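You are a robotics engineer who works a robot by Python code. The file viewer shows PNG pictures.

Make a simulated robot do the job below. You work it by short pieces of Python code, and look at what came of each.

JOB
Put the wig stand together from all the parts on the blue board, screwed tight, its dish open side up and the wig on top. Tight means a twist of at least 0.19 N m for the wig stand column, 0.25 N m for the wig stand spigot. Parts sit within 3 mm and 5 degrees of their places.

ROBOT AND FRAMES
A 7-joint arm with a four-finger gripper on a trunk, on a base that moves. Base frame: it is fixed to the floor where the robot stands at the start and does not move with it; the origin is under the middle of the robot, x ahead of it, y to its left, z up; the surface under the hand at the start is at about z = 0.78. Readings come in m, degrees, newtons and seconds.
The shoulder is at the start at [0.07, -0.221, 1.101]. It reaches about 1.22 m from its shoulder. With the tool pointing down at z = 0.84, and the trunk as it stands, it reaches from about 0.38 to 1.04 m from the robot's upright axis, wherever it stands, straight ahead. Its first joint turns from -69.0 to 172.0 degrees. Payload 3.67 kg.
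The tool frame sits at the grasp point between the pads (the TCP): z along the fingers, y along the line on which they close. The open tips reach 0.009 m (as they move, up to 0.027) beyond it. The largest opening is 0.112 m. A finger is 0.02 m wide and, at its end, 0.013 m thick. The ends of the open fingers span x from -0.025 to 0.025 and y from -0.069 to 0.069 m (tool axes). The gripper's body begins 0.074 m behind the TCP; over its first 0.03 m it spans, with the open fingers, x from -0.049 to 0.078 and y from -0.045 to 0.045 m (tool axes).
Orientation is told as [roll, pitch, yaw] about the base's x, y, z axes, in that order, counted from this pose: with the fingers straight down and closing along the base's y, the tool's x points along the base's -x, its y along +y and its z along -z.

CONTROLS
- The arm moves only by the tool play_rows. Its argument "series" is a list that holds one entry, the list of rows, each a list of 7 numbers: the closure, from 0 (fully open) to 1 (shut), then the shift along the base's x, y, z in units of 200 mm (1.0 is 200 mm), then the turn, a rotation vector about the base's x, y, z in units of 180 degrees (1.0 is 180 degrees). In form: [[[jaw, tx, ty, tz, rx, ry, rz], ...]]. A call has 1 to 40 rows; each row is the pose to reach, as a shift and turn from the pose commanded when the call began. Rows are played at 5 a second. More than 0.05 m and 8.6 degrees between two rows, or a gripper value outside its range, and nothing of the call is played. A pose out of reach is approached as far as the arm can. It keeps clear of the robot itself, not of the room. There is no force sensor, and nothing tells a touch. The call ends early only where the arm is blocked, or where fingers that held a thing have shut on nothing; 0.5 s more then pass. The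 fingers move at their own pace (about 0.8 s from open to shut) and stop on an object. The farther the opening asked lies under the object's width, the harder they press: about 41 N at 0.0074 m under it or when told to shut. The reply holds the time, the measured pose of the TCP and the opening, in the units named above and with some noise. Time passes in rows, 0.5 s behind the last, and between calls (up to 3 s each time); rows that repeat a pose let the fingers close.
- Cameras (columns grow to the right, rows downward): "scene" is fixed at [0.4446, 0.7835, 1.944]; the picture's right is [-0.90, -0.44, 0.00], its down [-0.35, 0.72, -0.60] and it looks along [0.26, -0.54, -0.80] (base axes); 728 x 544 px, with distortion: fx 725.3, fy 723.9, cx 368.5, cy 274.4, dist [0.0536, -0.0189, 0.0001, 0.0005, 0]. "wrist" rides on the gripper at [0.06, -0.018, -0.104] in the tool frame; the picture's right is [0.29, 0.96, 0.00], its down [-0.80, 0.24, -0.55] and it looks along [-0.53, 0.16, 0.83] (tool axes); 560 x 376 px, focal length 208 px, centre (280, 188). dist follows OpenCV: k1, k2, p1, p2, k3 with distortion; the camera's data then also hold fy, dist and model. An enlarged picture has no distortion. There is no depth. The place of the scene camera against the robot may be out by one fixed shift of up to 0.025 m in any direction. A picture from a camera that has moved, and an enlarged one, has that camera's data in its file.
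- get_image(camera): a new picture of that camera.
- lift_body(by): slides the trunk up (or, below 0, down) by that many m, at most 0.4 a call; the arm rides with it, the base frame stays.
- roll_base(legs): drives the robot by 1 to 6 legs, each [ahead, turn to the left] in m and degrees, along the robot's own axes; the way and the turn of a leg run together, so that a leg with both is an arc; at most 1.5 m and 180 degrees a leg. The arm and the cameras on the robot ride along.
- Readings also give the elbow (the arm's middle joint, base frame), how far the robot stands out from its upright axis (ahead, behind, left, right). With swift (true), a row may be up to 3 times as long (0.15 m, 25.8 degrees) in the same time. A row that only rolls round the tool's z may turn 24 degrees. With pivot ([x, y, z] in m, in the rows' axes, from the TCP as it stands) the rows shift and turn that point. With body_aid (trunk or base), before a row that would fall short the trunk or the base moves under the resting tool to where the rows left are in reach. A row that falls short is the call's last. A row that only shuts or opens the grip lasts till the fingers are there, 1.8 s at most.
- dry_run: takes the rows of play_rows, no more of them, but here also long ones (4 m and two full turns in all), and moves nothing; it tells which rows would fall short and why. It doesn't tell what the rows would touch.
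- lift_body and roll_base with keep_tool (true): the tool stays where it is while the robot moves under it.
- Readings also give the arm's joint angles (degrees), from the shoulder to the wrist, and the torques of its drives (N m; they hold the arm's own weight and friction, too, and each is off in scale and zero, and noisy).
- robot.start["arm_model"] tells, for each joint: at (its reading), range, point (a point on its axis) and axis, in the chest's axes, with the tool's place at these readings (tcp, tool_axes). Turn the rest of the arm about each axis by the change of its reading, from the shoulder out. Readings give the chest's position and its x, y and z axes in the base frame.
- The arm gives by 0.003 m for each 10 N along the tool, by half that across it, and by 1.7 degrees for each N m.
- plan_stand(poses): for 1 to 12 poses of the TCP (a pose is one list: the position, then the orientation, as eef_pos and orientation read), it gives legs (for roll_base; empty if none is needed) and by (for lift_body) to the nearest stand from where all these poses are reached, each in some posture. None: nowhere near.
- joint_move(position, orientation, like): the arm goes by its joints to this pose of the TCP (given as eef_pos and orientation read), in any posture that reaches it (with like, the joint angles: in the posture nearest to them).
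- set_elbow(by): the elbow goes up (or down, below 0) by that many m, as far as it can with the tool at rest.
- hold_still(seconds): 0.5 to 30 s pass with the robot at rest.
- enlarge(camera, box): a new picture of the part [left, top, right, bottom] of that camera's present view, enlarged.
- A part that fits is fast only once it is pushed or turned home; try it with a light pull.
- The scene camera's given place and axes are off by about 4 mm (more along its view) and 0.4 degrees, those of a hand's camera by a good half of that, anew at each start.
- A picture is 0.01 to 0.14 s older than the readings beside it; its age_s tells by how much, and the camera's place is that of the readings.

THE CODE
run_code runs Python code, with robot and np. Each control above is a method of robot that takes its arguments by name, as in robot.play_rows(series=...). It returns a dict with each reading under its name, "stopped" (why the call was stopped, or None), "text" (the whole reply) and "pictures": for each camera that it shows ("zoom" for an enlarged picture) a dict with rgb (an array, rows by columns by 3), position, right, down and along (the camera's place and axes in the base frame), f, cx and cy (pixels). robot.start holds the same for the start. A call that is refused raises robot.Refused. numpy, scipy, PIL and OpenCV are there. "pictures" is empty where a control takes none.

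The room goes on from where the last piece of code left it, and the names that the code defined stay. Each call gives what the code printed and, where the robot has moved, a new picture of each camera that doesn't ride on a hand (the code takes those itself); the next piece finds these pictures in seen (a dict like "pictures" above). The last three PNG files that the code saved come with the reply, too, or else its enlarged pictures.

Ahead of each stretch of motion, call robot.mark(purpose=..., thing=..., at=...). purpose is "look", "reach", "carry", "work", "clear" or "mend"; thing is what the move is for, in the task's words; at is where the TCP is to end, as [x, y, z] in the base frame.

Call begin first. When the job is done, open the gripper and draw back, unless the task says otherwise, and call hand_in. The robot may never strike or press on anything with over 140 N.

Request:
begin()

```text
The code runs in /workdir/runs/start0.
clock: 0.0
eef_pos: [0.636, 0.0012, 1.1044]
orientation: [0.1, 0.0, 0.0]
opening: 0.1121
joint angles: [159.5, 0.6, 26.7, 107.9, -11.8, -54.4, 32.0]
joint torques: [32.29, 8.73, 2.45, -14.36, -0.08, 0.09, 0.21]
elbow: [0.2793, -0.2115, 1.5755]
trunk travel left (down, up): [-0.549, 0.291]
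robot x, y, heading: [0.0031, 0.001, 0.0]
stands out: [0.704, 0.28, 0.3, 0.3]
chest position: [0.0009, -0.0001, 1.101]
chest axes: [[1.0, 0.0, -0.0001], [0.0, 1.0, 0.0002], [0.0001, -0.0002, 1.0]]
at 0 s; pictures: scene
```

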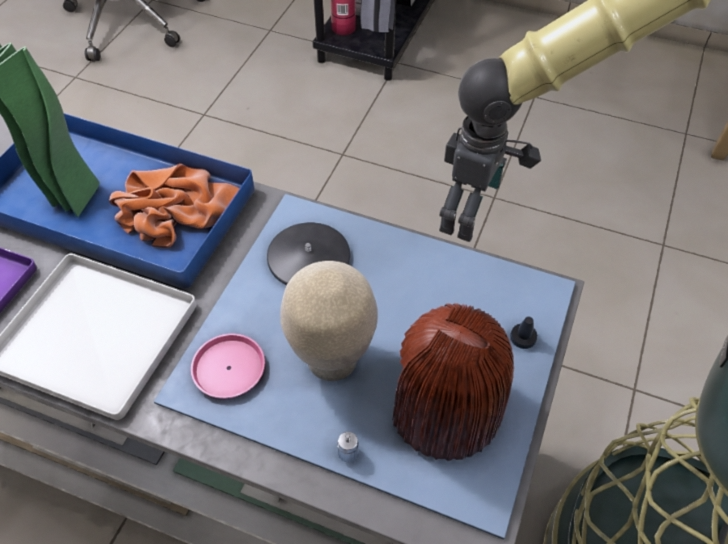

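```python
from PIL import Image
import json
print({k:v for k,v in robot.start.items() if k not in('pictures',)})
p=robot.start['pictures']['scene']
print({k:v for k,v in p.items() if k!='rgb'})
def save(pic,name,scale=1):
    im=Image.fromarray(pic['rgb'] if isinstance(pic,dict) else pic)
    if scale!=1: im=im.resize((int(im.width*scale),int(im.height*scale)),Image.LANCZOS)
    im.save(name)
w=robot.get_image(camera='wrist')
print(w['text'])
w0=w['pictures']['wrist']
print({k:v for k,v in w0.items() if k!='rgb'})
save(w0,'w0.png',2)
z=robot.enlarge(camera='scene',box=[150,190,600,540])
print(z['text']); save(z['pictures']['zoom'],'z0.png')
print({k:v for k,v in z['pictures']['zoom'].items() if k!='rgb'})
```

```text
{'stopped': None, 'text': 'clock: 0.0\neef_pos: [0.636, 0.0012, 1.1044]\norientation: [0.1, 0.0, 0.0]\nopening: 0.1121\njoint angles: [159.5, 0.6, 26.7, 107.9, -11.8, -54.4, 32.0]\njoint torques: [32.29, 8.73, 2.45, -14.36, -0.08, 0.09, 0.21]\nelbow: [0.2793, -0.2115, 1.5755]\ntrunk travel left (down, up): [-0.549, 0.291]\nrobot x, y, heading: [0.0031, 0.001, 0.0]\nstands out: [0.704, 0.28, 0.3, 0.3]\nchest position: [0.0009, -0.0001, 1.101]\nchest axes: [[1.0, 0.0, -0.0001], [0.0, 1.0, 0.0002], [0.0001, -0.0002, 1.0]]', 'clock': 0.0, 'eef_pos': [0.636, 0.0012, 1.1044], 'orientation': [0.1, 0.0, 0.0], 'opening': 0.1121, 'joint angles': [159.5, 0.6, 26.7, 107.9, -11.8, -54.4, 32.0], 'joint torques': [32.29, 8.73, 2.45, -14.36, -0.08, 0.09, 0.21], 'elbow': [0.2793, -0.2115, 1.5755], 'trunk travel left (down, up)': [-0.549, 0.291], 'robot x, y, heading': [0.0031, 0.001, 0.0], 'stands out': [0.704, 0.28, 0.3, 0.3], 'chest position': [0.0009, -0.0001, 1.101], 'chest axes': [[1.0, 0.0, -0.0001], [0.0, 1.0, 0.0002], [0.0001, -0.0002, 1.0]], 'arm_model': {'at': [159.47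, 0.57, 26.71, 107.94, -11.79, -54.36, 31.97], 'range': [[-66.0, 170.0], [-23.0, 147.0], [-147.0, 147.0], [2.0, 144.0], [-164.0, 164.0], [-115.0, 115.0], [-172.0, 172.0]], 'point': [[0.0698, -0.136, 0.0001], [0.0698, -0.2213, 0.0001], [0.1245, -0.2228, 0.1462], [0.2828, -0.2099, 0.4758], [0.4103, -0.1391, 0.4155], [0.6353, 0.0015, 0.2254], [0.6354, 0.0015, 0.1704]], 'axis': [[0.0, -1.0, 0.0002], [0.9365, -0.0001, -0.3506], [0.3505, -0.0098, 0.9365], [-0.4179, 0.8933, 0.1658], [0.6895, 0.4306, -0.5824], [0.5299, -0.8481, 0.0003], [0.0004, -0.0001, -1.0]], 'slides': [False, False, False, False, False, False, False], 'tcp': [0.6354, 0.0015, 0.0039], 'tool_axes': [[-1.0, -0.0006, -0.0004], [-0.0006, 1.0, -0.0001], [0.0004, -0.0001, -1.0]]}}
{'position': array([0.4446, 0.7835, 1.944 ]), 'right': array([-0.8991, -0.4377,  0.    ]), 'down': array([-0.3512,  0.7215, -0.5967]), 'along': array([ 0.2612, -0.5365, -0.8025]), 'f': 725.3, 'cx': 368.5, 'cy': 274.4, 'fy': 723.9, 'dist': array([ 0.0536, -0.0189,  0.0001,  0.0005,  0.    ]), 'model': 'radial', 'age_s': 0.062}
taken
{'position': array([ 0.5756, -0.017 ,  1.2065]), 'right': array([-2.881e-01,  9.576e-01,  9.000e-04]), 'down': array([0.798 , 0.2396, 0.5529]), 'along': array([ 0.5292,  0.16  , -0.8333]), 'f': 207.5, 'cx': 280.0, 'cy': 188.0, 'age_s': 0.034}
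1.56 times; it has an f, cx and cy of its own
{'position': array([0.4446, 0.7835, 1.944 ]), 'right': array([-0.8991, -0.4377,  0.    ]), 'down': array([-0.3512,  0.7215, -0.5967]), 'along': array([ 0.2612, -0.5365, -0.8025]), 'f': 1128.9, 'cx': 354.1, 'cy': 131.4, 'age_s': 0.062}
at 0 s; pictures: w0.png, z0.png
```

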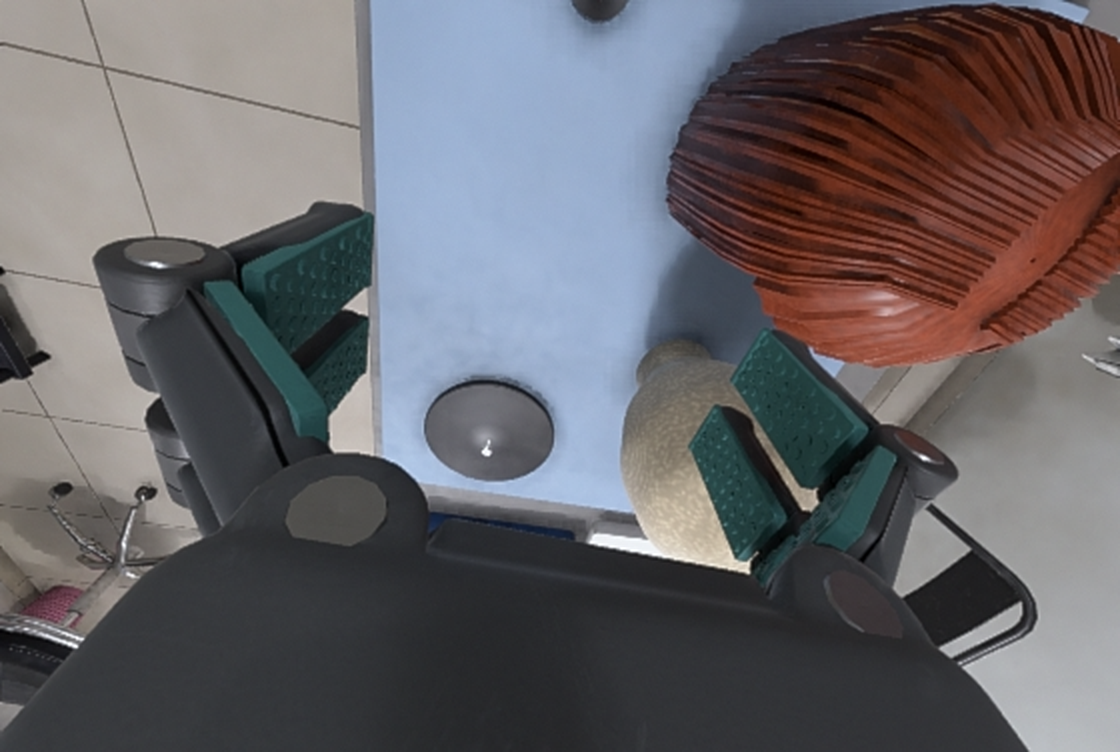

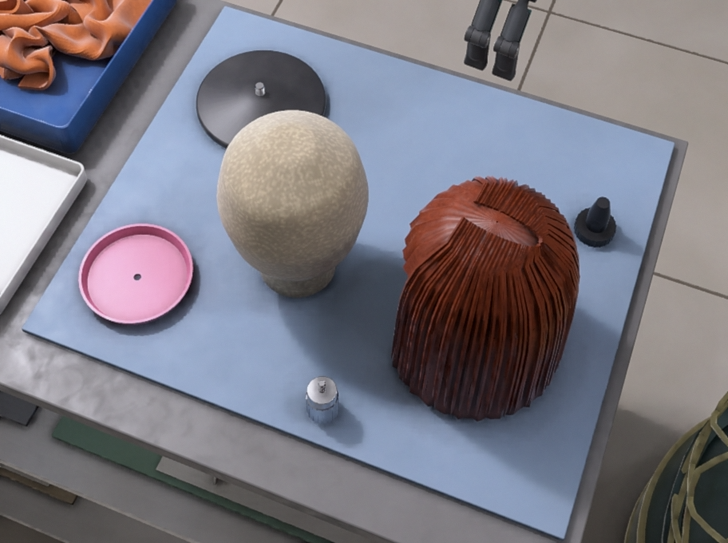

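```python
Z={}
def zoom(cx,cy,w=120,cam='scene'):
    h=w*544/728 if cam=='scene' else w*376/560
    r=robot.enlarge(camera=cam,box=[int(cx-w/2),int(cy-h/2),int(cx+w/2),int(cy+h/2)])
    return r['pictures']['zoom']
Z['col']=zoom(348,445,100); Z['spig']=zoom(524,333,100); Z['base']=zoom(309,252,120)
for k in ['col','spig','base']:
    save(Z[k],k+'.png'); print(k,{a:b for a,b in Z[k].items() if a in('f','cx','cy')},Z[k]['rgb'].shape)
```

```text
col {'f': 5282.3, 'cx': 513.0, 'cy': -965.7} (543, 728, 3)
spig {'f': 5242.6, 'cx': -755.6, 'cy': -148.3} (543, 728, 3)
base {'f': 4406.3, 'cx': 724.9, 'cy': 410.6} (543, 728, 3)
at 0 s; pictures: col.png, spig.png, base.png
```

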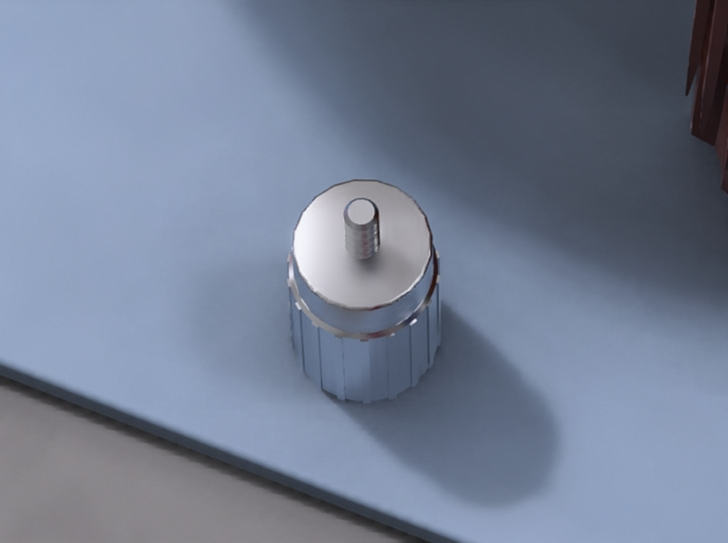

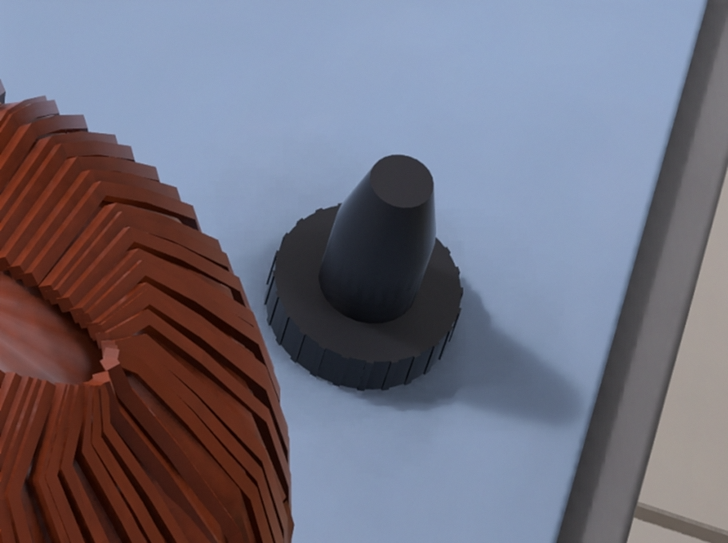

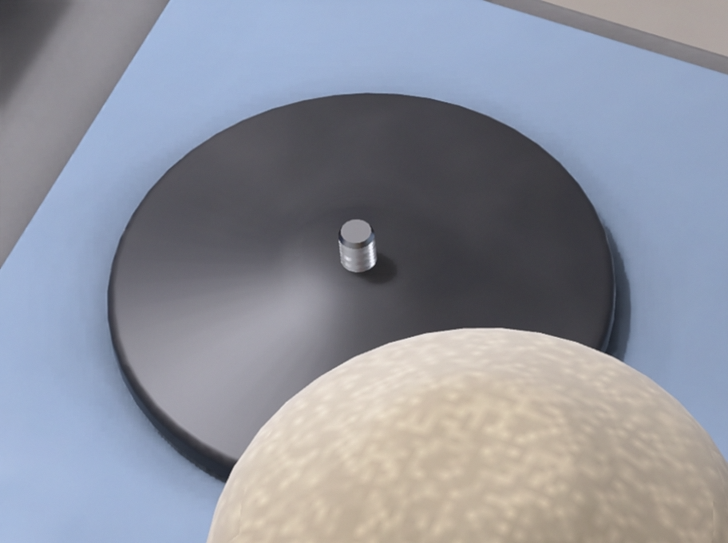

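```python
Z['dish']=zoom(229,366,120); Z['head']=zoom(329,320,200); Z['wig']=zoom(455,381,240)
for k in ['dish','head','wig']:
    save(Z[k],k+'.png'); print(k,{a:b for a,b in Z[k].items() if a in('f','cx','cy')},Z[k]['rgb'].shape)
```

```text
dish {'f': 4421.2, 'cx': 1211.2, 'cy': -283.4} (543, 728, 3)
head {'f': 2639.7, 'cx': 507.3, 'cy': 107.2} (543, 728, 3)
wig {'f': 2204.1, 'cx': 102.6, 'cy': -50.4} (543, 728, 3)
at 0 s; pictures: dish.png, head.png, wig.png
```

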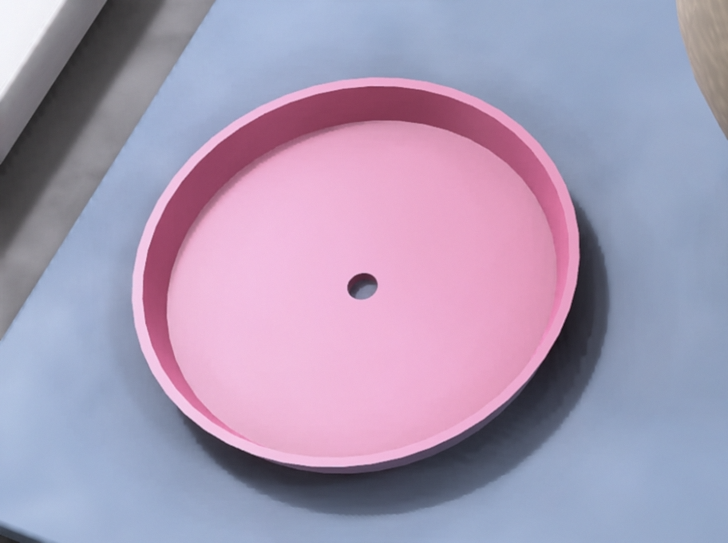

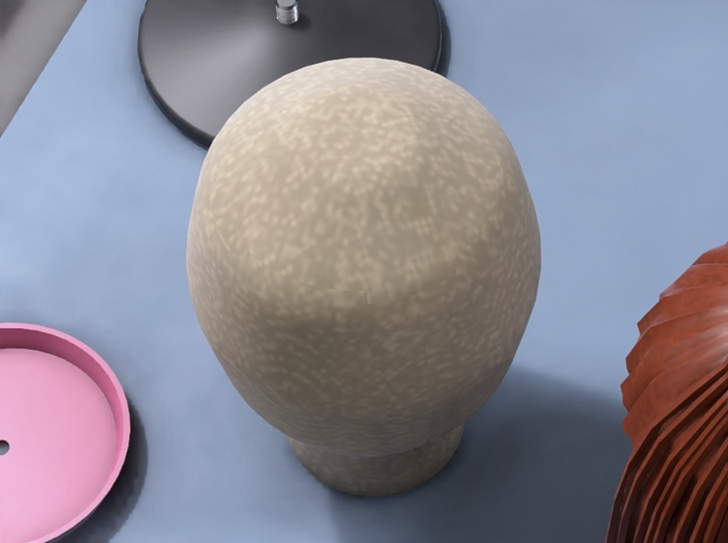

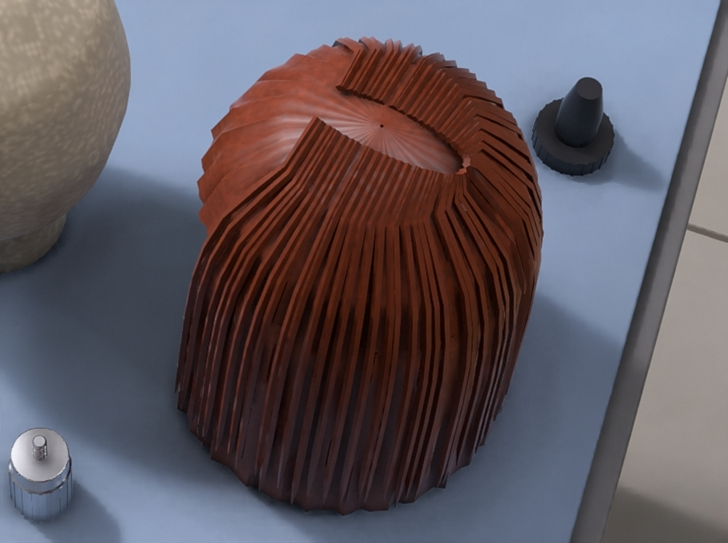

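```python
import cv2
from scipy.spatial.transform import Rotation as Rot
from scipy.optimize import least_squares
np.set_printoptions(precision=4,suppress=True)
def ray(pic,u,v):
    f=pic['f']; fy=pic.get('fy',f)
    if 'dist' in pic and pic['dist'] is not None:
        K=np.array([[f,0,pic['cx']],[0,fy,pic['cy']],[0,0,1.]])
        x,y=cv2.undistortPoints(np.array([[[u,v]]],float),K,np.array(pic['dist'],float))[0,0]
    else:
        x=(u-pic['cx'])/f; y=(v-pic['cy'])/fy
    d=np.array(pic['along'])+x*np.array(pic['right'])+y*np.array(pic['down'])
    return np.array(pic['position'],float),d/np.linalg.norm(d)
def onz(pic,u,v,z):
    o,d=ray(pic,u,v); return o+d*(z-o[2])/d[2]
def proj(pic,P):
    P=np.atleast_2d(P)-np.array(pic['position'])
    x=P@np.array(pic['right']); y=P@np.array(pic['down']); zz=P@np.array(pic['along'])
    x=x/zz;y=y/zz
    f=pic['f']; fy=pic.get('fy',f)
    if 'dist' in pic and pic['dist'] is not None:
        k1,k2,p1,p2,k3=pic['dist']; r2=x*x+y*y; s=1+k1*r2+k2*r2**2+k3*r2**3
        x,y=x*s+2*p1*x*y+p2*(r2+2*x*x), y*s+p1*(r2+2*y*y)+2*p2*x*y
    return np.stack([pic['cx']+f*x,pic['cy']+fy*y],-1).squeeze()
def tri(*rays):
    A=np.zeros((3,3));b=np.zeros(3)
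    for o,d in rays:
        M=np.eye(3)-np.outer(d,d);A+=M;b+=M@o
    P=np.linalg.solve(A,b)
    return P,[np.linalg.norm(np.cross(P-o,d)) for o,d in rays]
S0=robot.start['pictures']['scene']
for n,uv in dict(c1=(286,194),c2=(576,281),c3=(506,537),c4=(155,402)).items(): print(n,onz(S0,*uv,0.78))
print('dish hole',onz(Z['dish'],362,286,0.783), 'rim',onz(Z['dish'],133,285,0.80),onz(Z['dish'],579,250,0.80))
print('col bottom',onz(Z['col'],366,335,0.78),onz(Z['col'],291,335,0.78),onz(Z['col'],442,335,0.78))
print('spig bottom',onz(Z['spig'],362,310,0.78),onz(Z['spig'],266,300,0.78),onz(Z['spig'],462,300,0.78))
print('base',onz(Z['base'],362,305,0.785),onz(Z['base'],108,305,0.785),onz(Z['base'],617,305,0.785))
print('head',onz(Z['head'],376,420,0.78),onz(Z['head'],288,420,0.78),onz(Z['head'],464,420,0.78))
print('stud top',tri(ray(Z['base'],356,232),ray(w0,487/2,452/2)))
print('wig crown',tri(ray(Z['wig'],381,126),ray(w0,1033/2,260/2)))
Z['w_base']=zoom(245,215,100,'wrist'); Z['w_wig']=zoom(440,95,240,'wrist');Z['grip']=zoom(480,185,160)
for k in ['w_base','w_wig','grip']:
    save(Z[k],k+'.png'); print(k,{a:b for a,b in Z[k].items() if a in('f','cx','cy')},Z[k]['rgb'].shape)
```

```text
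c1 [ 1.0806 -0.1125  0.78  ]
c2 [ 0.4475 -0.1596  0.78  ]
c3 [0.4056 0.3724 0.78  ]
c4 [1.0386 0.4217 0.78  ]
dish hole [0.9578 0.3088 0.783 ] rim [1.011 0.345 0.8  ] [0.8991 0.2774 0.8   ]
col bottom [0.6895 0.3585 0.78  ] [0.7051 0.3661 0.78  ] [0.6736 0.3508 0.78  ]
spig bottom [0.4975 0.0116 0.78  ] [0.5209 0.0197 0.78  ] [ 0.4751 -0.0027  0.78  ]
base [0.9499 0.0222 0.785 ] [1.0262 0.0593 0.785 ] [ 0.8734 -0.0151  0.785 ]
head [0.7969 0.2113 0.78  ] [0.8369 0.2308 0.78  ] [0.757  0.1919 0.78  ]
stud top (array([0.9626, 0.0052, 0.8079]), [np.float64(0.00665802900406409), np.float64(0.0066580290040640765)])
wig crown (array([0.5728, 0.2045, 1.0222]), [np.float64(0.0013707580550916896), np.float64(0.0013707580550919426)])
w_base {'f': 1161.8, 'cx': 476.0, 'cy': 39.6} (376, 560, 3)
w_wig {'f': 484.1, 'cx': -93.3, 'cy': 406.2} (376, 560, 3)
grip {'f': 3309.9, 'cx': -143.0, 'cy': 681.3} (543, 728, 3)
at 0 s; pictures: w_base.png, w_wig.png, grip.png
```

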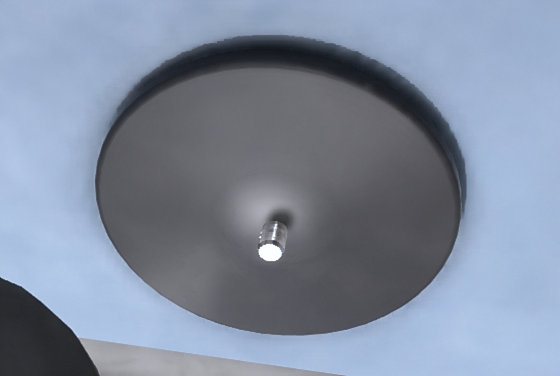

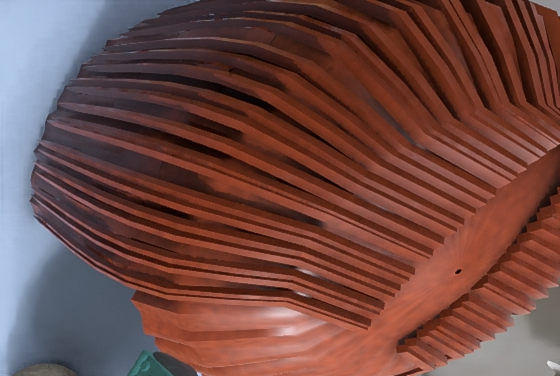

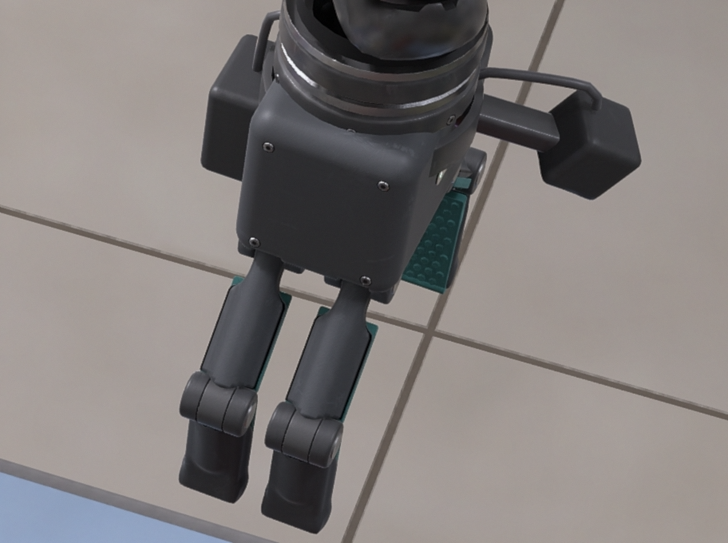

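```python
Z['crown']=zoom(455,338,122); Z['w_crown']=zoom(495,135,130,'wrist'); Z['w_head']=zoom(365,225,180,'wrist')
for k in ['crown','w_crown','w_head']:
    save(Z[k],k+'.png',1.5 if k=='crown' else 2); print(k,{a:b for a,b in Z[k].items() if a in('f','cx','cy')},Z[k]['rgb'].shape)
print(w.keys())
print([m for m in dir(robot) if not m.startswith('_')])
```

```text
crown {'f': 4322.3, 'cx': -150.3, 'cy': -105.0} (543, 728, 3)
w_crown {'f': 893.7, 'cx': -646.2, 'cy': 418.5} (376, 560, 3)
w_head {'f': 644.7, 'cx': 15.9, 'cy': 74.6} (376, 560, 3)
dict_keys(['stopped', 'text', 'taken', 'pictures'])
['Refused', 'start']
at 0 s; pictures: crown.png, w_crown.png, w_head.png
```

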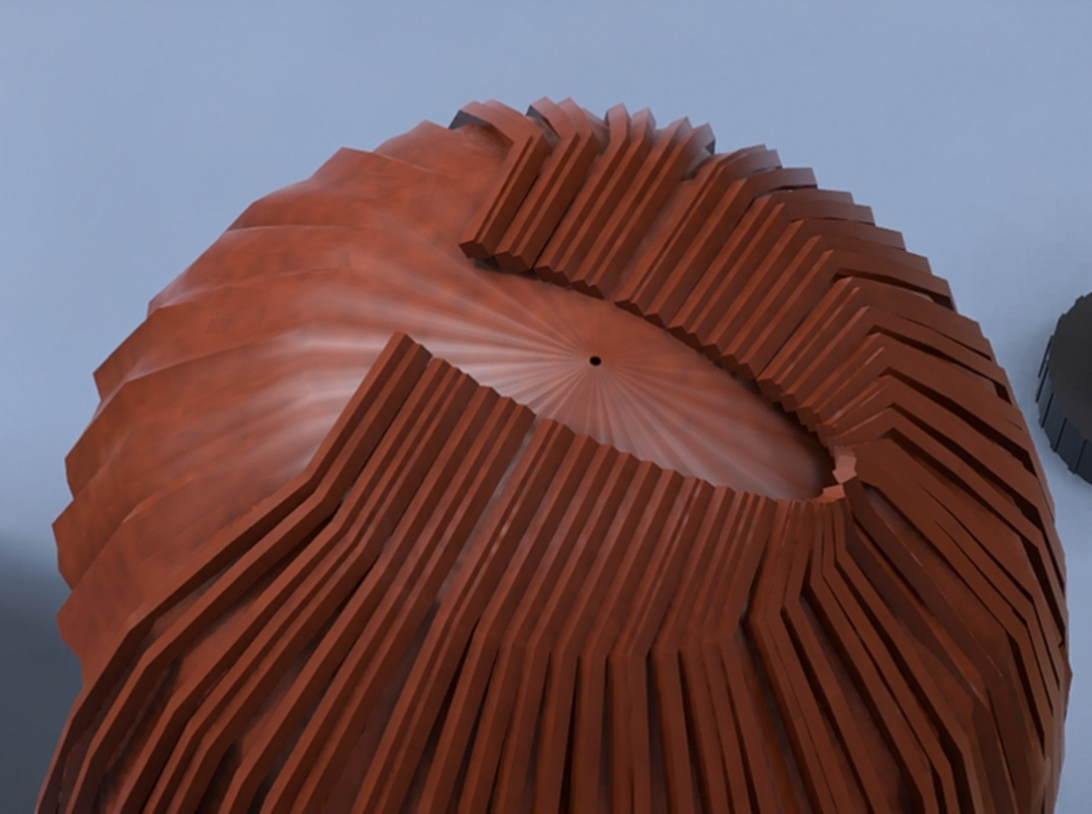

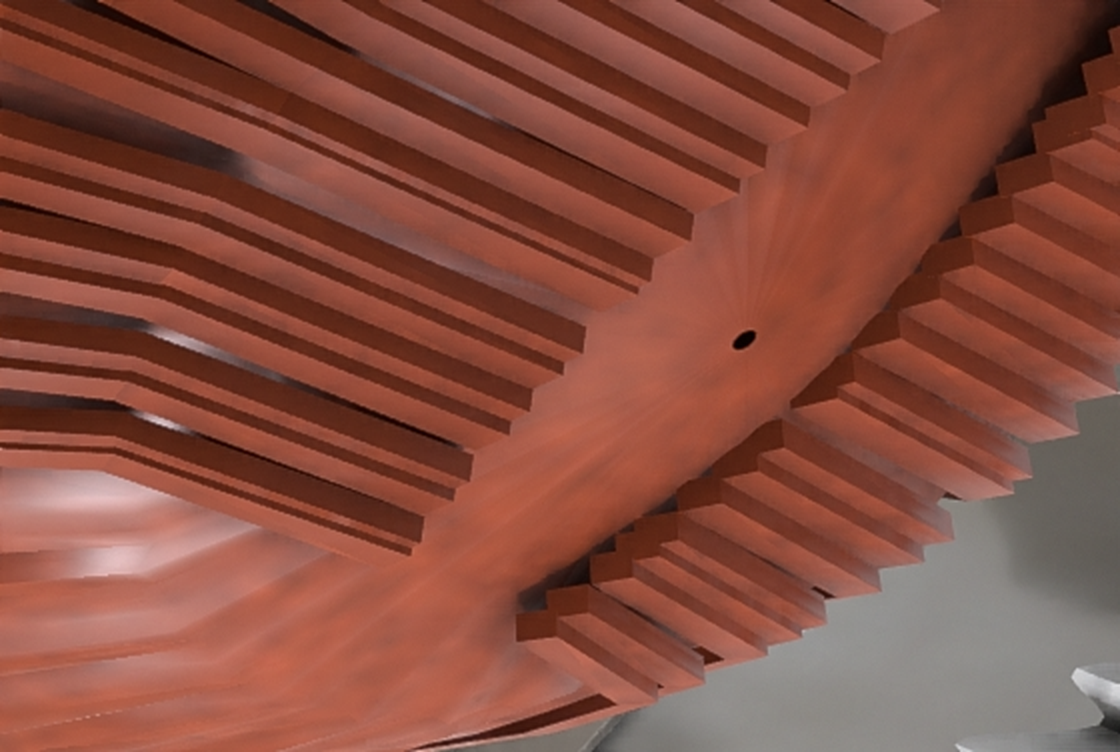

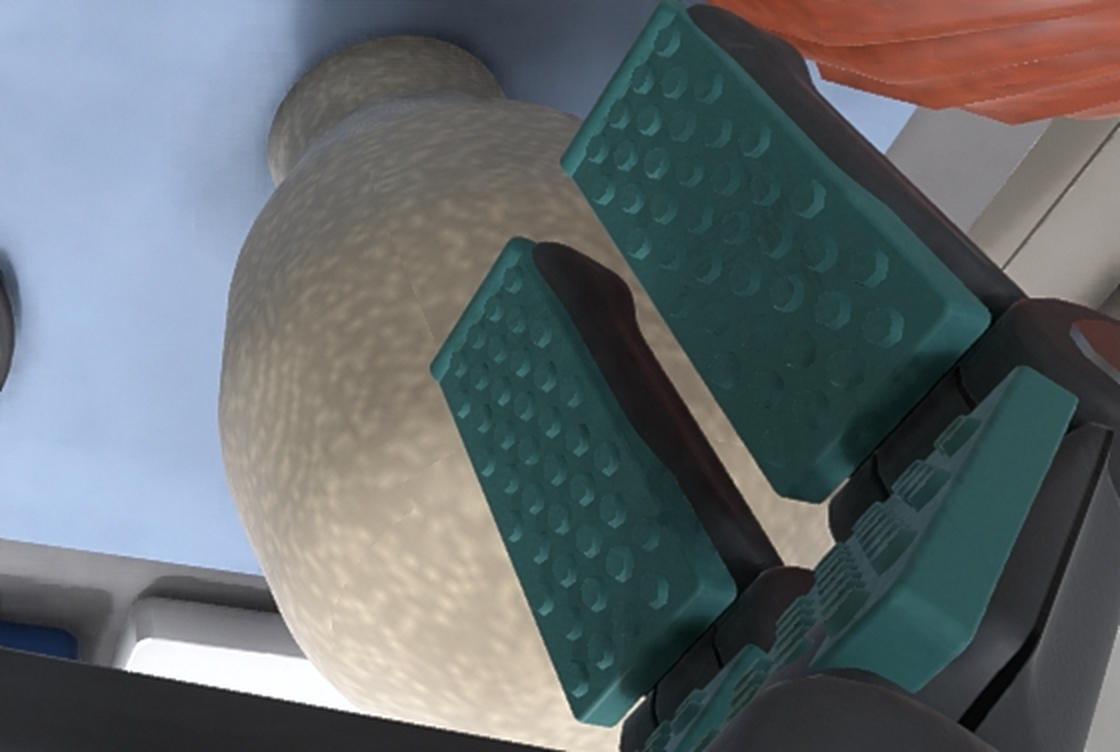

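```python
from PIL import ImageDraw
R0=np.array([[-1,0,0],[0,1,0],[0,0,-1.]])
def Rof(rpy): return Rot.from_euler('xyz',rpy,degrees=True).as_matrix()@R0
def rpyof(R): return Rot.from_matrix(R@R0.T).as_euler('xyz',degrees=True)
def overlay(pic,pts,name,scale=1,lines=(),col=(255,255,0)):
    im=Image.fromarray(pic['rgb']); im=im.resize((int(im.width*scale),int(im.height*scale)),Image.LANCZOS)
    d=ImageDraw.Draw(im)
    for P in pts:
        u,v=(proj(pic,P)+0.0)*scale; d.ellipse([u-2,v-2,u+2,v+2],fill=col)
    for L in lines:
        q=(proj(pic,np.array(L)))*scale; d.line([tuple(a) for a in q],fill=(0,255,0),width=1)
    im.save(name); return im
P=np.array(robot.start['eef_pos']); R=Rof([0,0,0])
pts=[P+R@np.array(a) for a in [(0.025,0.069,0.009),(-0.025,0.069,0.009),(0.005,0.069,0.009),(-0.005,0.069,0.009),(0.025,-0.056,0.009),(0.005,-0.056,0.009),(0.025,0.056,0.009),(0.06,-0.018,-0.104),(0,0,0)]]
overlay(Z['grip'],pts,'o.png',1.5)
def zat(pic,u,v,xy):
    o,d=ray(pic,u,v); t=(np.array(xy)-o[:2])@d[:2]/(d[:2]@d[:2]); return o+t*d
print('head top ray over axis',zat(Z['head'],363,57,(0.797,0.211)))
print('col top',zat(Z['col'],362,243,(0.6895,0.3585)),zat(Z['col'],361,211,(0.6895,0.3585)))
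print('spig',zat(Z['spig'],367,281,(0.4975,0.0116)),zat(Z['spig'],402,181,(0.4975,0.0116)))
o,d=ray(Z['grip'],590,145)
for z in [1.19,1.21,1.23,1.25,1.27,1.29]: print(R.T@(onz(Z['grip'],590,145,z)-P),R.T@(onz(Z['grip'],205,130,z)-P))
```

```text
head top ray over axis [0.7915 0.2077 1.0784]
col top [0.6893 0.3584 0.8316] [0.6891 0.3583 0.8488]
spig [0.4985 0.0117 0.7935] [0.4979 0.0116 0.841 ]
[ 0.0643 -0.0193 -0.0856] [-0.0501  0.0288 -0.0856]
[ 0.0677  0.002  -0.1056] [-0.0437  0.0487 -0.1056]
[ 0.071   0.0233 -0.1256] [-0.0373  0.0687 -0.1256]
[ 0.0744  0.0445 -0.1456] [-0.0308  0.0887 -0.1456]
[ 0.0778  0.0658 -0.1656] [-0.0244  0.1087 -0.1656]
[ 0.0811  0.087  -0.1856] [-0.018   0.1287 -0.1856]
at 0 s; pictures: o.png
```

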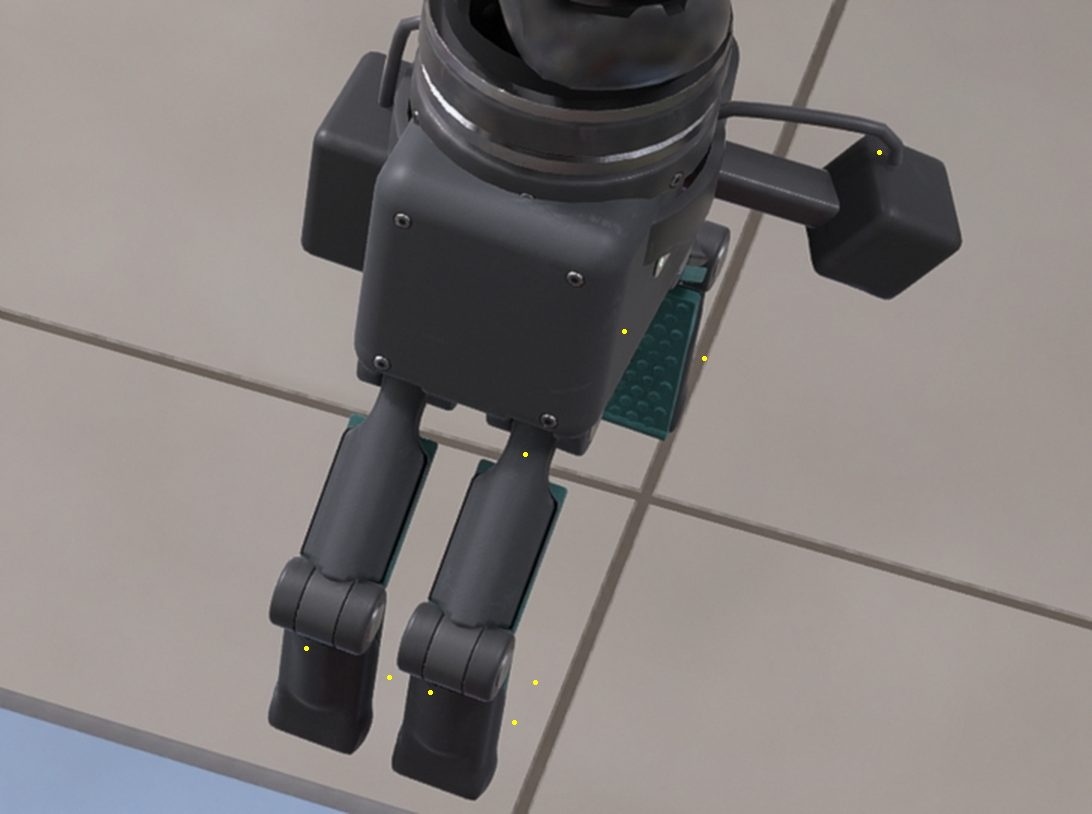

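```python
P_start=np.array(robot.start['eef_pos'])
tips=[((0.025,0.069,0.009),(476,800)),((0.005,0.069,0.009),(392,768)),((-0.005,0.069,0.009),(351,754)),((-0.025,0.069,0.009),(268,722)),((0.025,-0.056,0.009),(666,438))]
def adj(pic,dt,dr):
    q=dict(pic); Rm=Rot.from_rotvec(dr).as_matrix()
    q['position']=np.array(pic['position'])+dt
    for k in('right','down','along'): q[k]=Rm@np.array(pic[k])
    return q
pairs={'stud':((Z['base'],356,232),(Z['w_base'],269.5,252)),'crown':((Z['crown'],595/1.5,360.5/1.5),(Z['w_crown'],744/2,339.5/2)),
       'c3':((S0,506.5,537),(w0,1088/2,8/2))}
def res(x):
    r=[]
    for t,uv in tips: r+=list((proj(adj(Z['grip'],x[:3],x[3:]),P_start+R0@np.array(t))-np.array(uv)/1.5)/4)
    for a,b in pairs.values():
        _,e=tri(ray(adj(a[0],x[:3],x[3:]),*a[1:]),ray(*b)); r.append(e[0]/0.002)
    r+=list(x[:3]/0.015)+list(x[3:]/np.radians(0.3))
    return np.array(r)
s=least_squares(res,np.zeros(6)+1e-4); print(s.x,s.fun)
SC=s.x
def sc(p): return adj(p,SC[:3],SC[3:])
for k,(a,b) in pairs.items(): print(k,tri(ray(sc(a[0]),*a[1:]),ray(*b)))
print('col',onz(sc(Z['col']),366,335,0.78),'head',onz(sc(Z['head']),376,420,0.78),'spig',onz(sc(Z['spig']),362,310,0.78),'dish',onz(sc(Z['dish']),362,286,0.783))
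```

```text
[-0.0029 -0.0092  0.0132 -0.0032  0.0002  0.0002] [-0.1348 -0.1027  0.0338  0.2057 -0.0002  0.0442  0.1938  0.4224 -0.0119
 -0.6552  0.0474  0.1012  0.0042 -0.1956 -0.615   0.8774 -0.6164  0.0368
  0.0468]
stud (array([0.9522, 0.0005, 0.8266]), [np.float64(9.481895813879914e-05), np.float64(9.481895813874543e-05)])
crown (array([0.5717, 0.1901, 1.034 ]), [np.float64(0.00020241443835309025), np.float64(0.00020241443835313682)])
c3 (array([0.4015, 0.3553, 0.7842]), [np.float64(8.367322284740004e-06), np.float64(8.367322284645145e-06)])
col [0.6895 0.3402 0.78  ] head [0.7984 0.191  0.78  ] spig [ 0.4952 -0.0118  0.78  ] dish [0.9612 0.29   0.783 ]
at 0 s; pictures: none, as the robot has not moved
```

```python
AM=robot.start['arm_model']
Aat=np.array(AM['at']);Apt=np.array(AM['point']);Aax=np.array(AM['axis']);Aax/=np.linalg.norm(Aax,axis=1)[:,None]
Arng=np.array(AM['range']);Atcp=np.array(AM['tcp']);Atool=np.array(AM['tool_axes']).T
def fk(q,cp=np.array([0.0009,-0.0001,1.101]),cR=np.eye(3)):
    Rm=cR.copy();t=np.array(cp,float);pts=[];axs=[]
    for i in range(7):
        p=Rm@Apt[i]+t;pts.append(p);axs.append(Rm@Aax[i])
        Ri=cv2.Rodrigues(Aax[i]*np.radians(q[i]-Aat[i]))[0]
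        t=t+Rm@(Apt[i]-Ri@Apt[i]);Rm=Rm@Ri
    return Rm@Atcp+t,Rm@Atool,np.array(pts),np.array(axs)
def ik(P,R,q0,cp=np.array([0.0009,-0.0001,1.101]),cR=np.eye(3),w=1e-4,up=0):
    def f(q):
        p,r,pts,_=fk(q,cp,cR)
        return np.r_[(p-P)*10,cv2.Rodrigues(r@R.T)[0].ravel()*2,w*(q-q0),up*(2.2-pts[3][2])]
    s=least_squares(f,np.clip(q0,Arng[:,0]+.1,Arng[:,1]-.1),bounds=(Arng[:,0],Arng[:,1]),x_scale=30)
    return s.x,np.linalg.norm(s.fun[:3])/10,np.degrees(np.linalg.norm(s.fun[3:6])/2)
class St: pass
st=St(); st.P=np.array([0.6361,0.0013,1.1046]); st.R=Rof([0,0,0]); st.rpy=np.zeros(3); st.c=0.0; st.last=robot.start; LOG=[]
def jaw(op): return float(np.clip(1-op/0.112,0,1))
def rows_of(poses):
    rows=[]
    for P,R,c in poses:
        rv=Rot.from_matrix(R@st.R.T).as_rotvec()/np.pi
        rows.append([float(c)]+[float(a) for a in (P-st.P)/0.2]+[float(a) for a in rv])
    return rows
def brief(r):
    print('t',r['clock'],'pos',r['eef_pos'],'ori',r['orientation'],'open',r['opening'],'stop',r['stopped']); print('  q',r['joint angles'],'tau',r['joint torques'],'elbow',r['elbow'],'chest',r['chest position'])
from scipy.interpolate import PchipInterpolator
def path(wps,ds=0.04,da=8.0,ease=True,nmin=2):
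    # wps: list of (P,rpy,c); smooth curve from the commanded pose
    X=np.array([np.r_[st.P,st.rpy,st.c]]+[np.r_[p,a,c] for p,a,c in wps],float)
    def cost(a,b): return max(np.linalg.norm(a[:3]-b[:3])/ds,np.linalg.norm(a[3:6]-b[3:6])/da,abs(a[6]-b[6])/0.25,1e-6)
    s=np.r_[0,np.cumsum([cost(X[i],X[i+1]) for i in range(len(X)-1)])]
    F=PchipInterpolator(s,X,axis=0); u=np.linspace(0,s[-1],600); Y=F(u)
    Rs=Rot.from_euler('xyz',Y[:,3:6],degrees=True); dA=np.degrees((Rs[1:]*Rs[:-1].inv()).magnitude())
    L=np.r_[0,np.cumsum(np.maximum(np.maximum(np.linalg.norm(np.diff(Y[:,:3],axis=0),axis=1)/ds,dA/da),np.abs(np.diff(Y[:,6]))/0.25)+1e-9)]
    n=max(nmin,int(np.ceil(L[-1])))
    while True:
        v=np.ones(n)
        if ease:
            v[0]=0.5; v[-1]=0.35
            if n>3: v[-2]=0.7
        if v.sum()>=L[-1]: break
        n+=1
    t=np.cumsum(v)/v.sum()*L[-1]
    return F(np.interp(t,L,u))
def play(Y,dry=False,quiet=False,**kw):
    Y=np.array(Y,float)
    if dry:
        idx=np.unique(np.linspace(0,len(Y)-1,min(40,len(Y))).round().astype(int))
        r=robot.dry_run(series=[rows_of([(y[:3],Rof(y[3:6]),np.clip(y[6],0,1)) for y in Y[idx]])]); print(len(Y),'rows;',r['text']); return r
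    for i in range(0,len(Y),40):
        B=Y[i:i+40]
        r=robot.play_rows(series=[rows_of([(y[:3],Rof(y[3:6]),np.clip(y[6],0,1)) for y in B])],**kw)
        st.P=B[-1,:3].copy();st.rpy=B[-1,3:6].copy();st.R=Rof(st.rpy);st.c=float(np.clip(B[-1,6],0,1));st.last=r
        LOG.append((st.P.copy(),st.rpy.copy(),st.c,{k:v for k,v in r.items() if k!='pictures'}))
        if not quiet: brief(r)
        err=np.linalg.norm(np.array(r['eef_pos'])-st.P); ea=np.degrees(Rot.from_matrix(Rof(r['orientation'])@st.R.T).magnitude())
        if r['stopped'] or err>0.008 or ea>3:
            print('!!! check',err,ea,r['text']); raise RuntimeError('stopped/short')
    return r
W={'w0':w0}; WR={'w0':robot.start}
def wpic(name,scale=2):
    W[name]=robot.get_image(camera='wrist')['pictures']['wrist']; WR[name]=st.last
    if scale: save(W[name],name+'.png',scale)
    return W[name]
Y=path([((0.675,0.17,1.15),(0,0,110),0.2),((0.695,0.345,1.10),(0,0,215),jaw(0.07)),((0.69,0.34,0.82),(0,0,215),jaw(0.07))])
r=play(Y,dry=True); print({k:v for k,v in r.items() if k!='text'})
q=np.array(robot.start['joint angles'])
for y in Y[::3].tolist()+[Y[-1].tolist()]:
    y=np.array(y); q,e,ea=ik(y[:3],Rof(y[3:6]),q); print(y[:3],y[5].round(),q.round(),round(e,4),fk(q)[2][3])
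```

```text
36 rows; would fall short: row 24, 25, 26, 27, 28, 29, 30, 31, 32, 33, 34, 35, 36 (row 24: the arm would meet the robot's body; short by 0.002 m and 55.0 degrees; another posture of the arm reaches the last pose; with body_aid the robot looks for a place from which the rows are in reach)
{'stopped': None, 'would fall short': "row 24, 25, 26, 27, 28, 29, 30, 31, 32, 33, 34, 35, 36 (row 24: the arm would meet the robot's body; short by 0.002 m and 55.0 degrees; another posture of the arm reaches the last pose; with body_aid the robot looks for a place from which the rows are in reach)", 'pictures': {}}
[0.6378 0.0071 1.1079] 4.0 [159.   1.  27. 107. -12. -55.  29.] 0.0 [ 0.2862 -0.2107  1.5757]
[0.6477 0.0421 1.1251] 28.0 [157.   2.  33. 103. -16. -59.  11.] 0.0 [ 0.3056 -0.2155  1.5665]
[0.6567 0.0778 1.1376] 51.0 [153.   2.  38.  99. -20. -62.  -7.] 0.0 [ 0.3298 -0.2171  1.5535]
[0.6649 0.1142 1.1456] 75.0 [149.   2.  43.  95. -24. -66. -26.] 0.0 [ 0.3585 -0.2165  1.5357]
[0.6719 0.1513 1.1495] 98.0 [145.   2.  50.  90. -30. -69. -43.] 0.0 [ 0.3917 -0.2139  1.5118]
[0.6777 0.1891 1.1495] 122.0 [139.   2.  57.  86. -36. -73. -61.] 0.0 [ 0.4291 -0.2085  1.4795]
[0.6826 0.2279 1.146 ] 145.0 [133.   1.  64.  82. -43. -78. -80.] 0.0 [ 0.4643 -0.1946  1.4419]
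[0.687  0.2673 1.1398] 169.0 [125.  -1.  74.  77. -52. -84. -98.] 0.0 [ 0.5034 -0.1769  1.3884]
[0.6912 0.3069 1.1296] 193.0 [ 119.   -5.   80.   72.  -58.  -88. -119.] 0.0 [ 0.523  -0.1441  1.3486]
[0.695  0.345  1.0969] 215.0 [ 114.   -8.   83.   68.  -64.  -90. -140.] 0.0 [ 0.5369 -0.1095  1.3059]
[0.6935 0.3441 0.979 ] 215.0 [ 110.   -8.   75.   73.  -65.  -80. -138.] 0.0 [ 0.5514 -0.1106  1.2697]
[0.6911 0.3415 0.8612] 215.0 [ 106.  -10.   68.   75.  -67.  -71. -137.] 0.0 [ 0.5623 -0.0999  1.2252]
[0.69 0.34 0.82] 215.0 [ 104.  -10.   65.   75.  -69.  -68. -137.] 0.0 [ 0.5655 -0.095   1.2058]
at 0 s; pictures: scene
```

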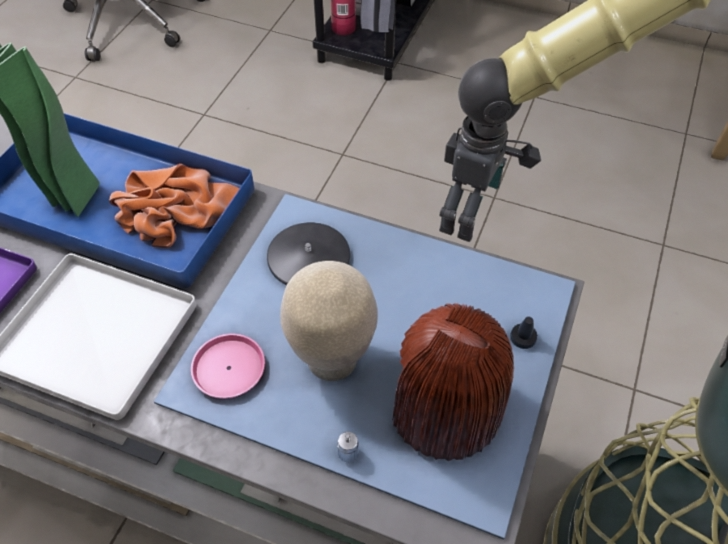

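```python
def rows_of(poses):
    rows=[];prev=np.zeros(3)
    for P,R,c in poses:
        rv=Rot.from_matrix(R@st.R.T).as_rotvec()/np.pi; n=np.linalg.norm(rv)
        if n>1e-9: rv=min([rv,rv-2*rv/n,rv+2*rv/n],key=lambda a:np.linalg.norm(a-prev))
        prev=rv
        rows.append([float(c)]+[float(a) for a in (P-st.P)/0.2]+[float(a) for a in rv])
    return rows
r=play(Y,dry=True)
Z['rb']=zoom(590,440,276); save(Z['rb'],'rb.png')
def Rz(a): return Rot.from_euler('z',a,degrees=True).as_matrix()
def Rside(az,down,camup=True):
    a=np.radians(az);d=np.radians(down)
    z=np.array([np.cos(a)*np.cos(d),np.sin(a)*np.cos(d),-np.sin(d)]); x=np.array([np.cos(a)*np.sin(d),np.sin(a)*np.sin(d),np.cos(d)])
    if not camup: x=-x
    return np.stack([x,np.cross(z,x),z],1)
for hd,zc in [(0,1.101),(35,1.101),(50,1.101),(50,1.25)]:
    print('heading',hd,zc); cp=np.array([0,0,zc]); cR=Rz(hd)
    for n,P,R,j7 in [('col',(0.69,0.34,0.81),Rof([0,0,215]),-150),('stud',(0.952,0,0.85),Rof([0,0,0]),30),('dish',(0.99,0.235,0.81),Rof([0,0,0]),30),('spig',(0.495,-0.012,0.80),Rof([0,0,0]),30)]:
        q0=np.array(robot.start['joint angles']);q0[6]=j7
        q,e,ea=ik(np.array(P),R,q0,cp,cR); pts=fk(q,cp,cR)[2]
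        L=pts[3]+np.linspace(0,1,50)[:,None]*(pts[5]-pts[3])
        print(' ',n,q.round(),round(e,4),'elbow',pts[3].round(2),'clr head %.3f wig %.3f'%(np.linalg.norm(L-[0.798,0.191,0.96],axis=1).min()-0.135,np.linalg.norm(L-[0.572,0.19,0.945],axis=1).min()-0.145))
```

```text
36 rows; every row is in reach
heading 0 1.101
  col [ 120.  -23.   41.   75.  -33.  -51. -152.] 0.0 elbow [0.49 0.   1.31] clr head 0.062 wig 0.037
  stud [115.  -7.  18.  58. -15. -59.  22.] 0.0 elbow [ 0.55 -0.15  1.29] clr head 0.134 wig 0.250
  dish [ 88. -23.  55.   8. -56. -80.  30.] 0.0122 elbow [0.54 0.01 1.07] clr head -0.040 wig 0.039
  spig [144. -13.  22. 131. -18. -11.  43.] 0.0 elbow [ 0.4  -0.09  1.49] clr head 0.235 wig 0.084
heading 35 1.101
  col [ 131.    1.   13.  100.  -19.  -33. -156.] 0.0 elbow [0.53 0.1  1.41] clr head 0.062 wig 0.059
  stud [134.  34.   1.  86. -33. -48.  33.] 0.0 elbow [ 0.63 -0.19  1.37] clr head 0.135 wig 0.286
  dish [116.  16.   7.  63. -16. -54.  34.] 0.0 elbow [0.65 0.02 1.29] clr head 0.037 wig 0.185
  spig [146.  24.  -3. 144. -78. -19.  97.] 0.0157 elbow [ 0.55 -0.15  1.47] clr head 0.201 wig 0.062
heading 50 1.101
  col [ 135.   22.    7.  109.  -40.  -33. -140.] 0.0 elbow [0.59 0.07 1.42] clr head 0.062 wig 0.061
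  stud [148.  41. -24.  93. -26. -42.  26.] 0.0 elbow [ 0.63 -0.14  1.41] clr head 0.135 wig 0.285
  dish [125.  33.  -2.  74. -22. -49.  36.] 0.0 elbow [0.67 0.02 1.32] clr head 0.048 wig 0.209
  spig [165.  50. -24. 144. -78. -37.  89.] 0.0357 elbow [ 0.6  -0.27  1.4 ] clr head 0.161 wig 0.047
heading 50 1.25
  col [ 121.   16.    4.  104.  -35.  -20. -144.] 0.0 elbow [0.61 0.17 1.47] clr head 0.062 wig 0.064
  stud [131.  44. -18.  89. -23. -31.  24.] 0.0 elbow [ 0.69 -0.1   1.46] clr head 0.134 wig 0.294
  dish [111.  32.   0.  68. -17. -41.  33.] 0.0 elbow [0.7  0.06 1.37] clr head 0.058 wig 0.231
  spig [118.  17. -22. 144. -28.  28.  49.] 0.0059 elbow [0.63 0.15 1.45] clr head 0.213 wig 0.077
at 0 s; pictures: scene, rb.png
```

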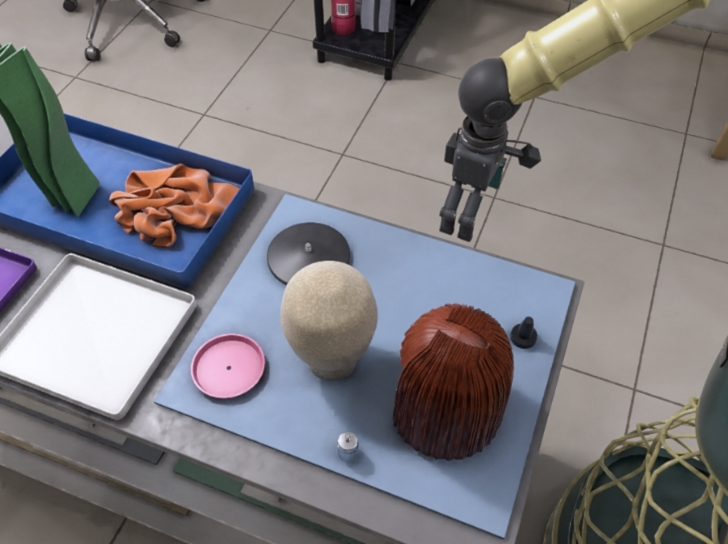

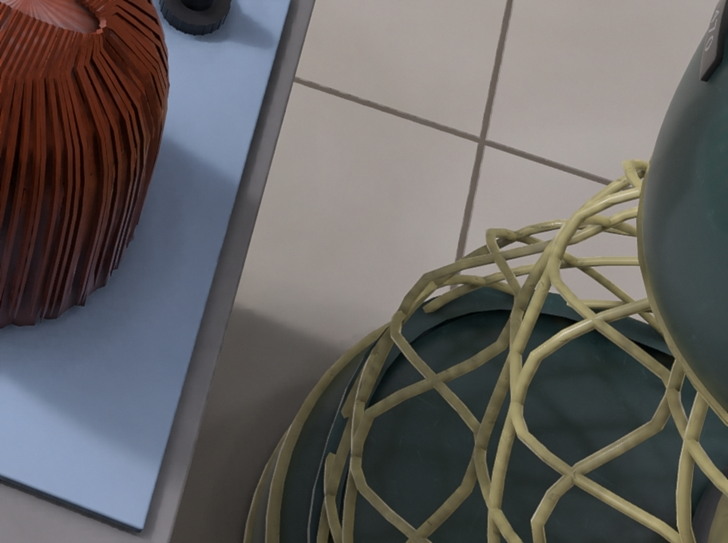

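```python
def sync(r,yaw_near=None):
    st.P=np.array(r['eef_pos'],float); a=np.array(r['orientation'],float)
    yn=st.rpy[2] if yaw_near is None else yaw_near
    a[2]+=360*np.round((yn-a[2])/360); st.rpy=a; st.R=Rof(a); st.last=r
    LOG.append((st.P.copy(),st.rpy.copy(),st.c,{k:v for k,v in r.items() if k!='pictures'}))
robot.mark(purpose='reach',thing='wig stand column',at=[0.69,0.34,0.815])
r=robot.lift_body(by=0.12); print(r['text']); sync(r); wpic('w1')
r=robot.roll_base(legs=[[0,35]]); print(r['text']); sync(r); wpic('w2')
```

```text
clock: 2.0
eef_pos: [0.6371, 0.0, 1.2247]
orientation: [0.1, 0.0, 0.0]
opening: 0.1121
joint angles: [159.5, 0.5, 26.6, 107.9, -11.7, -54.4, 31.9]
joint torques: [33.22, 8.85, 2.87, -14.54, -0.02, 0.01, 0.14]
elbow: [0.2794, -0.2098, 1.6966]
trunk travel left (down, up): [-0.669, 0.171]
robot x, y, heading: [0.0031, 0.001, 0.0]
stands out: [0.705, 0.28, 0.3, 0.3]
chest position: [-0.0001, -0.0006, 1.2206]
chest axes: [[1.0, 0.0, -0.0004], [0.0, 1.0, 0.0003], [0.0004, -0.0003, 1.0]]
clock: 4.2
eef_pos: [0.5234, 0.3623, 1.2239]
orientation: [0.0, -0.1, 34.7]
opening: 0.1121
joint angles: [159.5, 0.5, 26.6, 107.8, -11.7, -54.4, 31.8]
joint torques: [32.67, 8.68, 2.64, -14.45, -0.03, 0.15, 0.17]
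elbow: [0.3524, -0.0129, 1.6988]
trunk travel left (down, up): [-0.669, 0.171]
robot x, y, heading: [0.0009, -0.0009, 34.7]
stands out: [0.704, 0.28, 0.3, 0.3]
chest position: [-0.0001, -0.0008, 1.2207]
chest axes: [[0.8226, 0.5687, 0.0], [-0.5687, 0.8226, 0.0006], [0.0004, -0.0005, 1.0]]
at 4 s; pictures: scene, w1.png, w2.png
```

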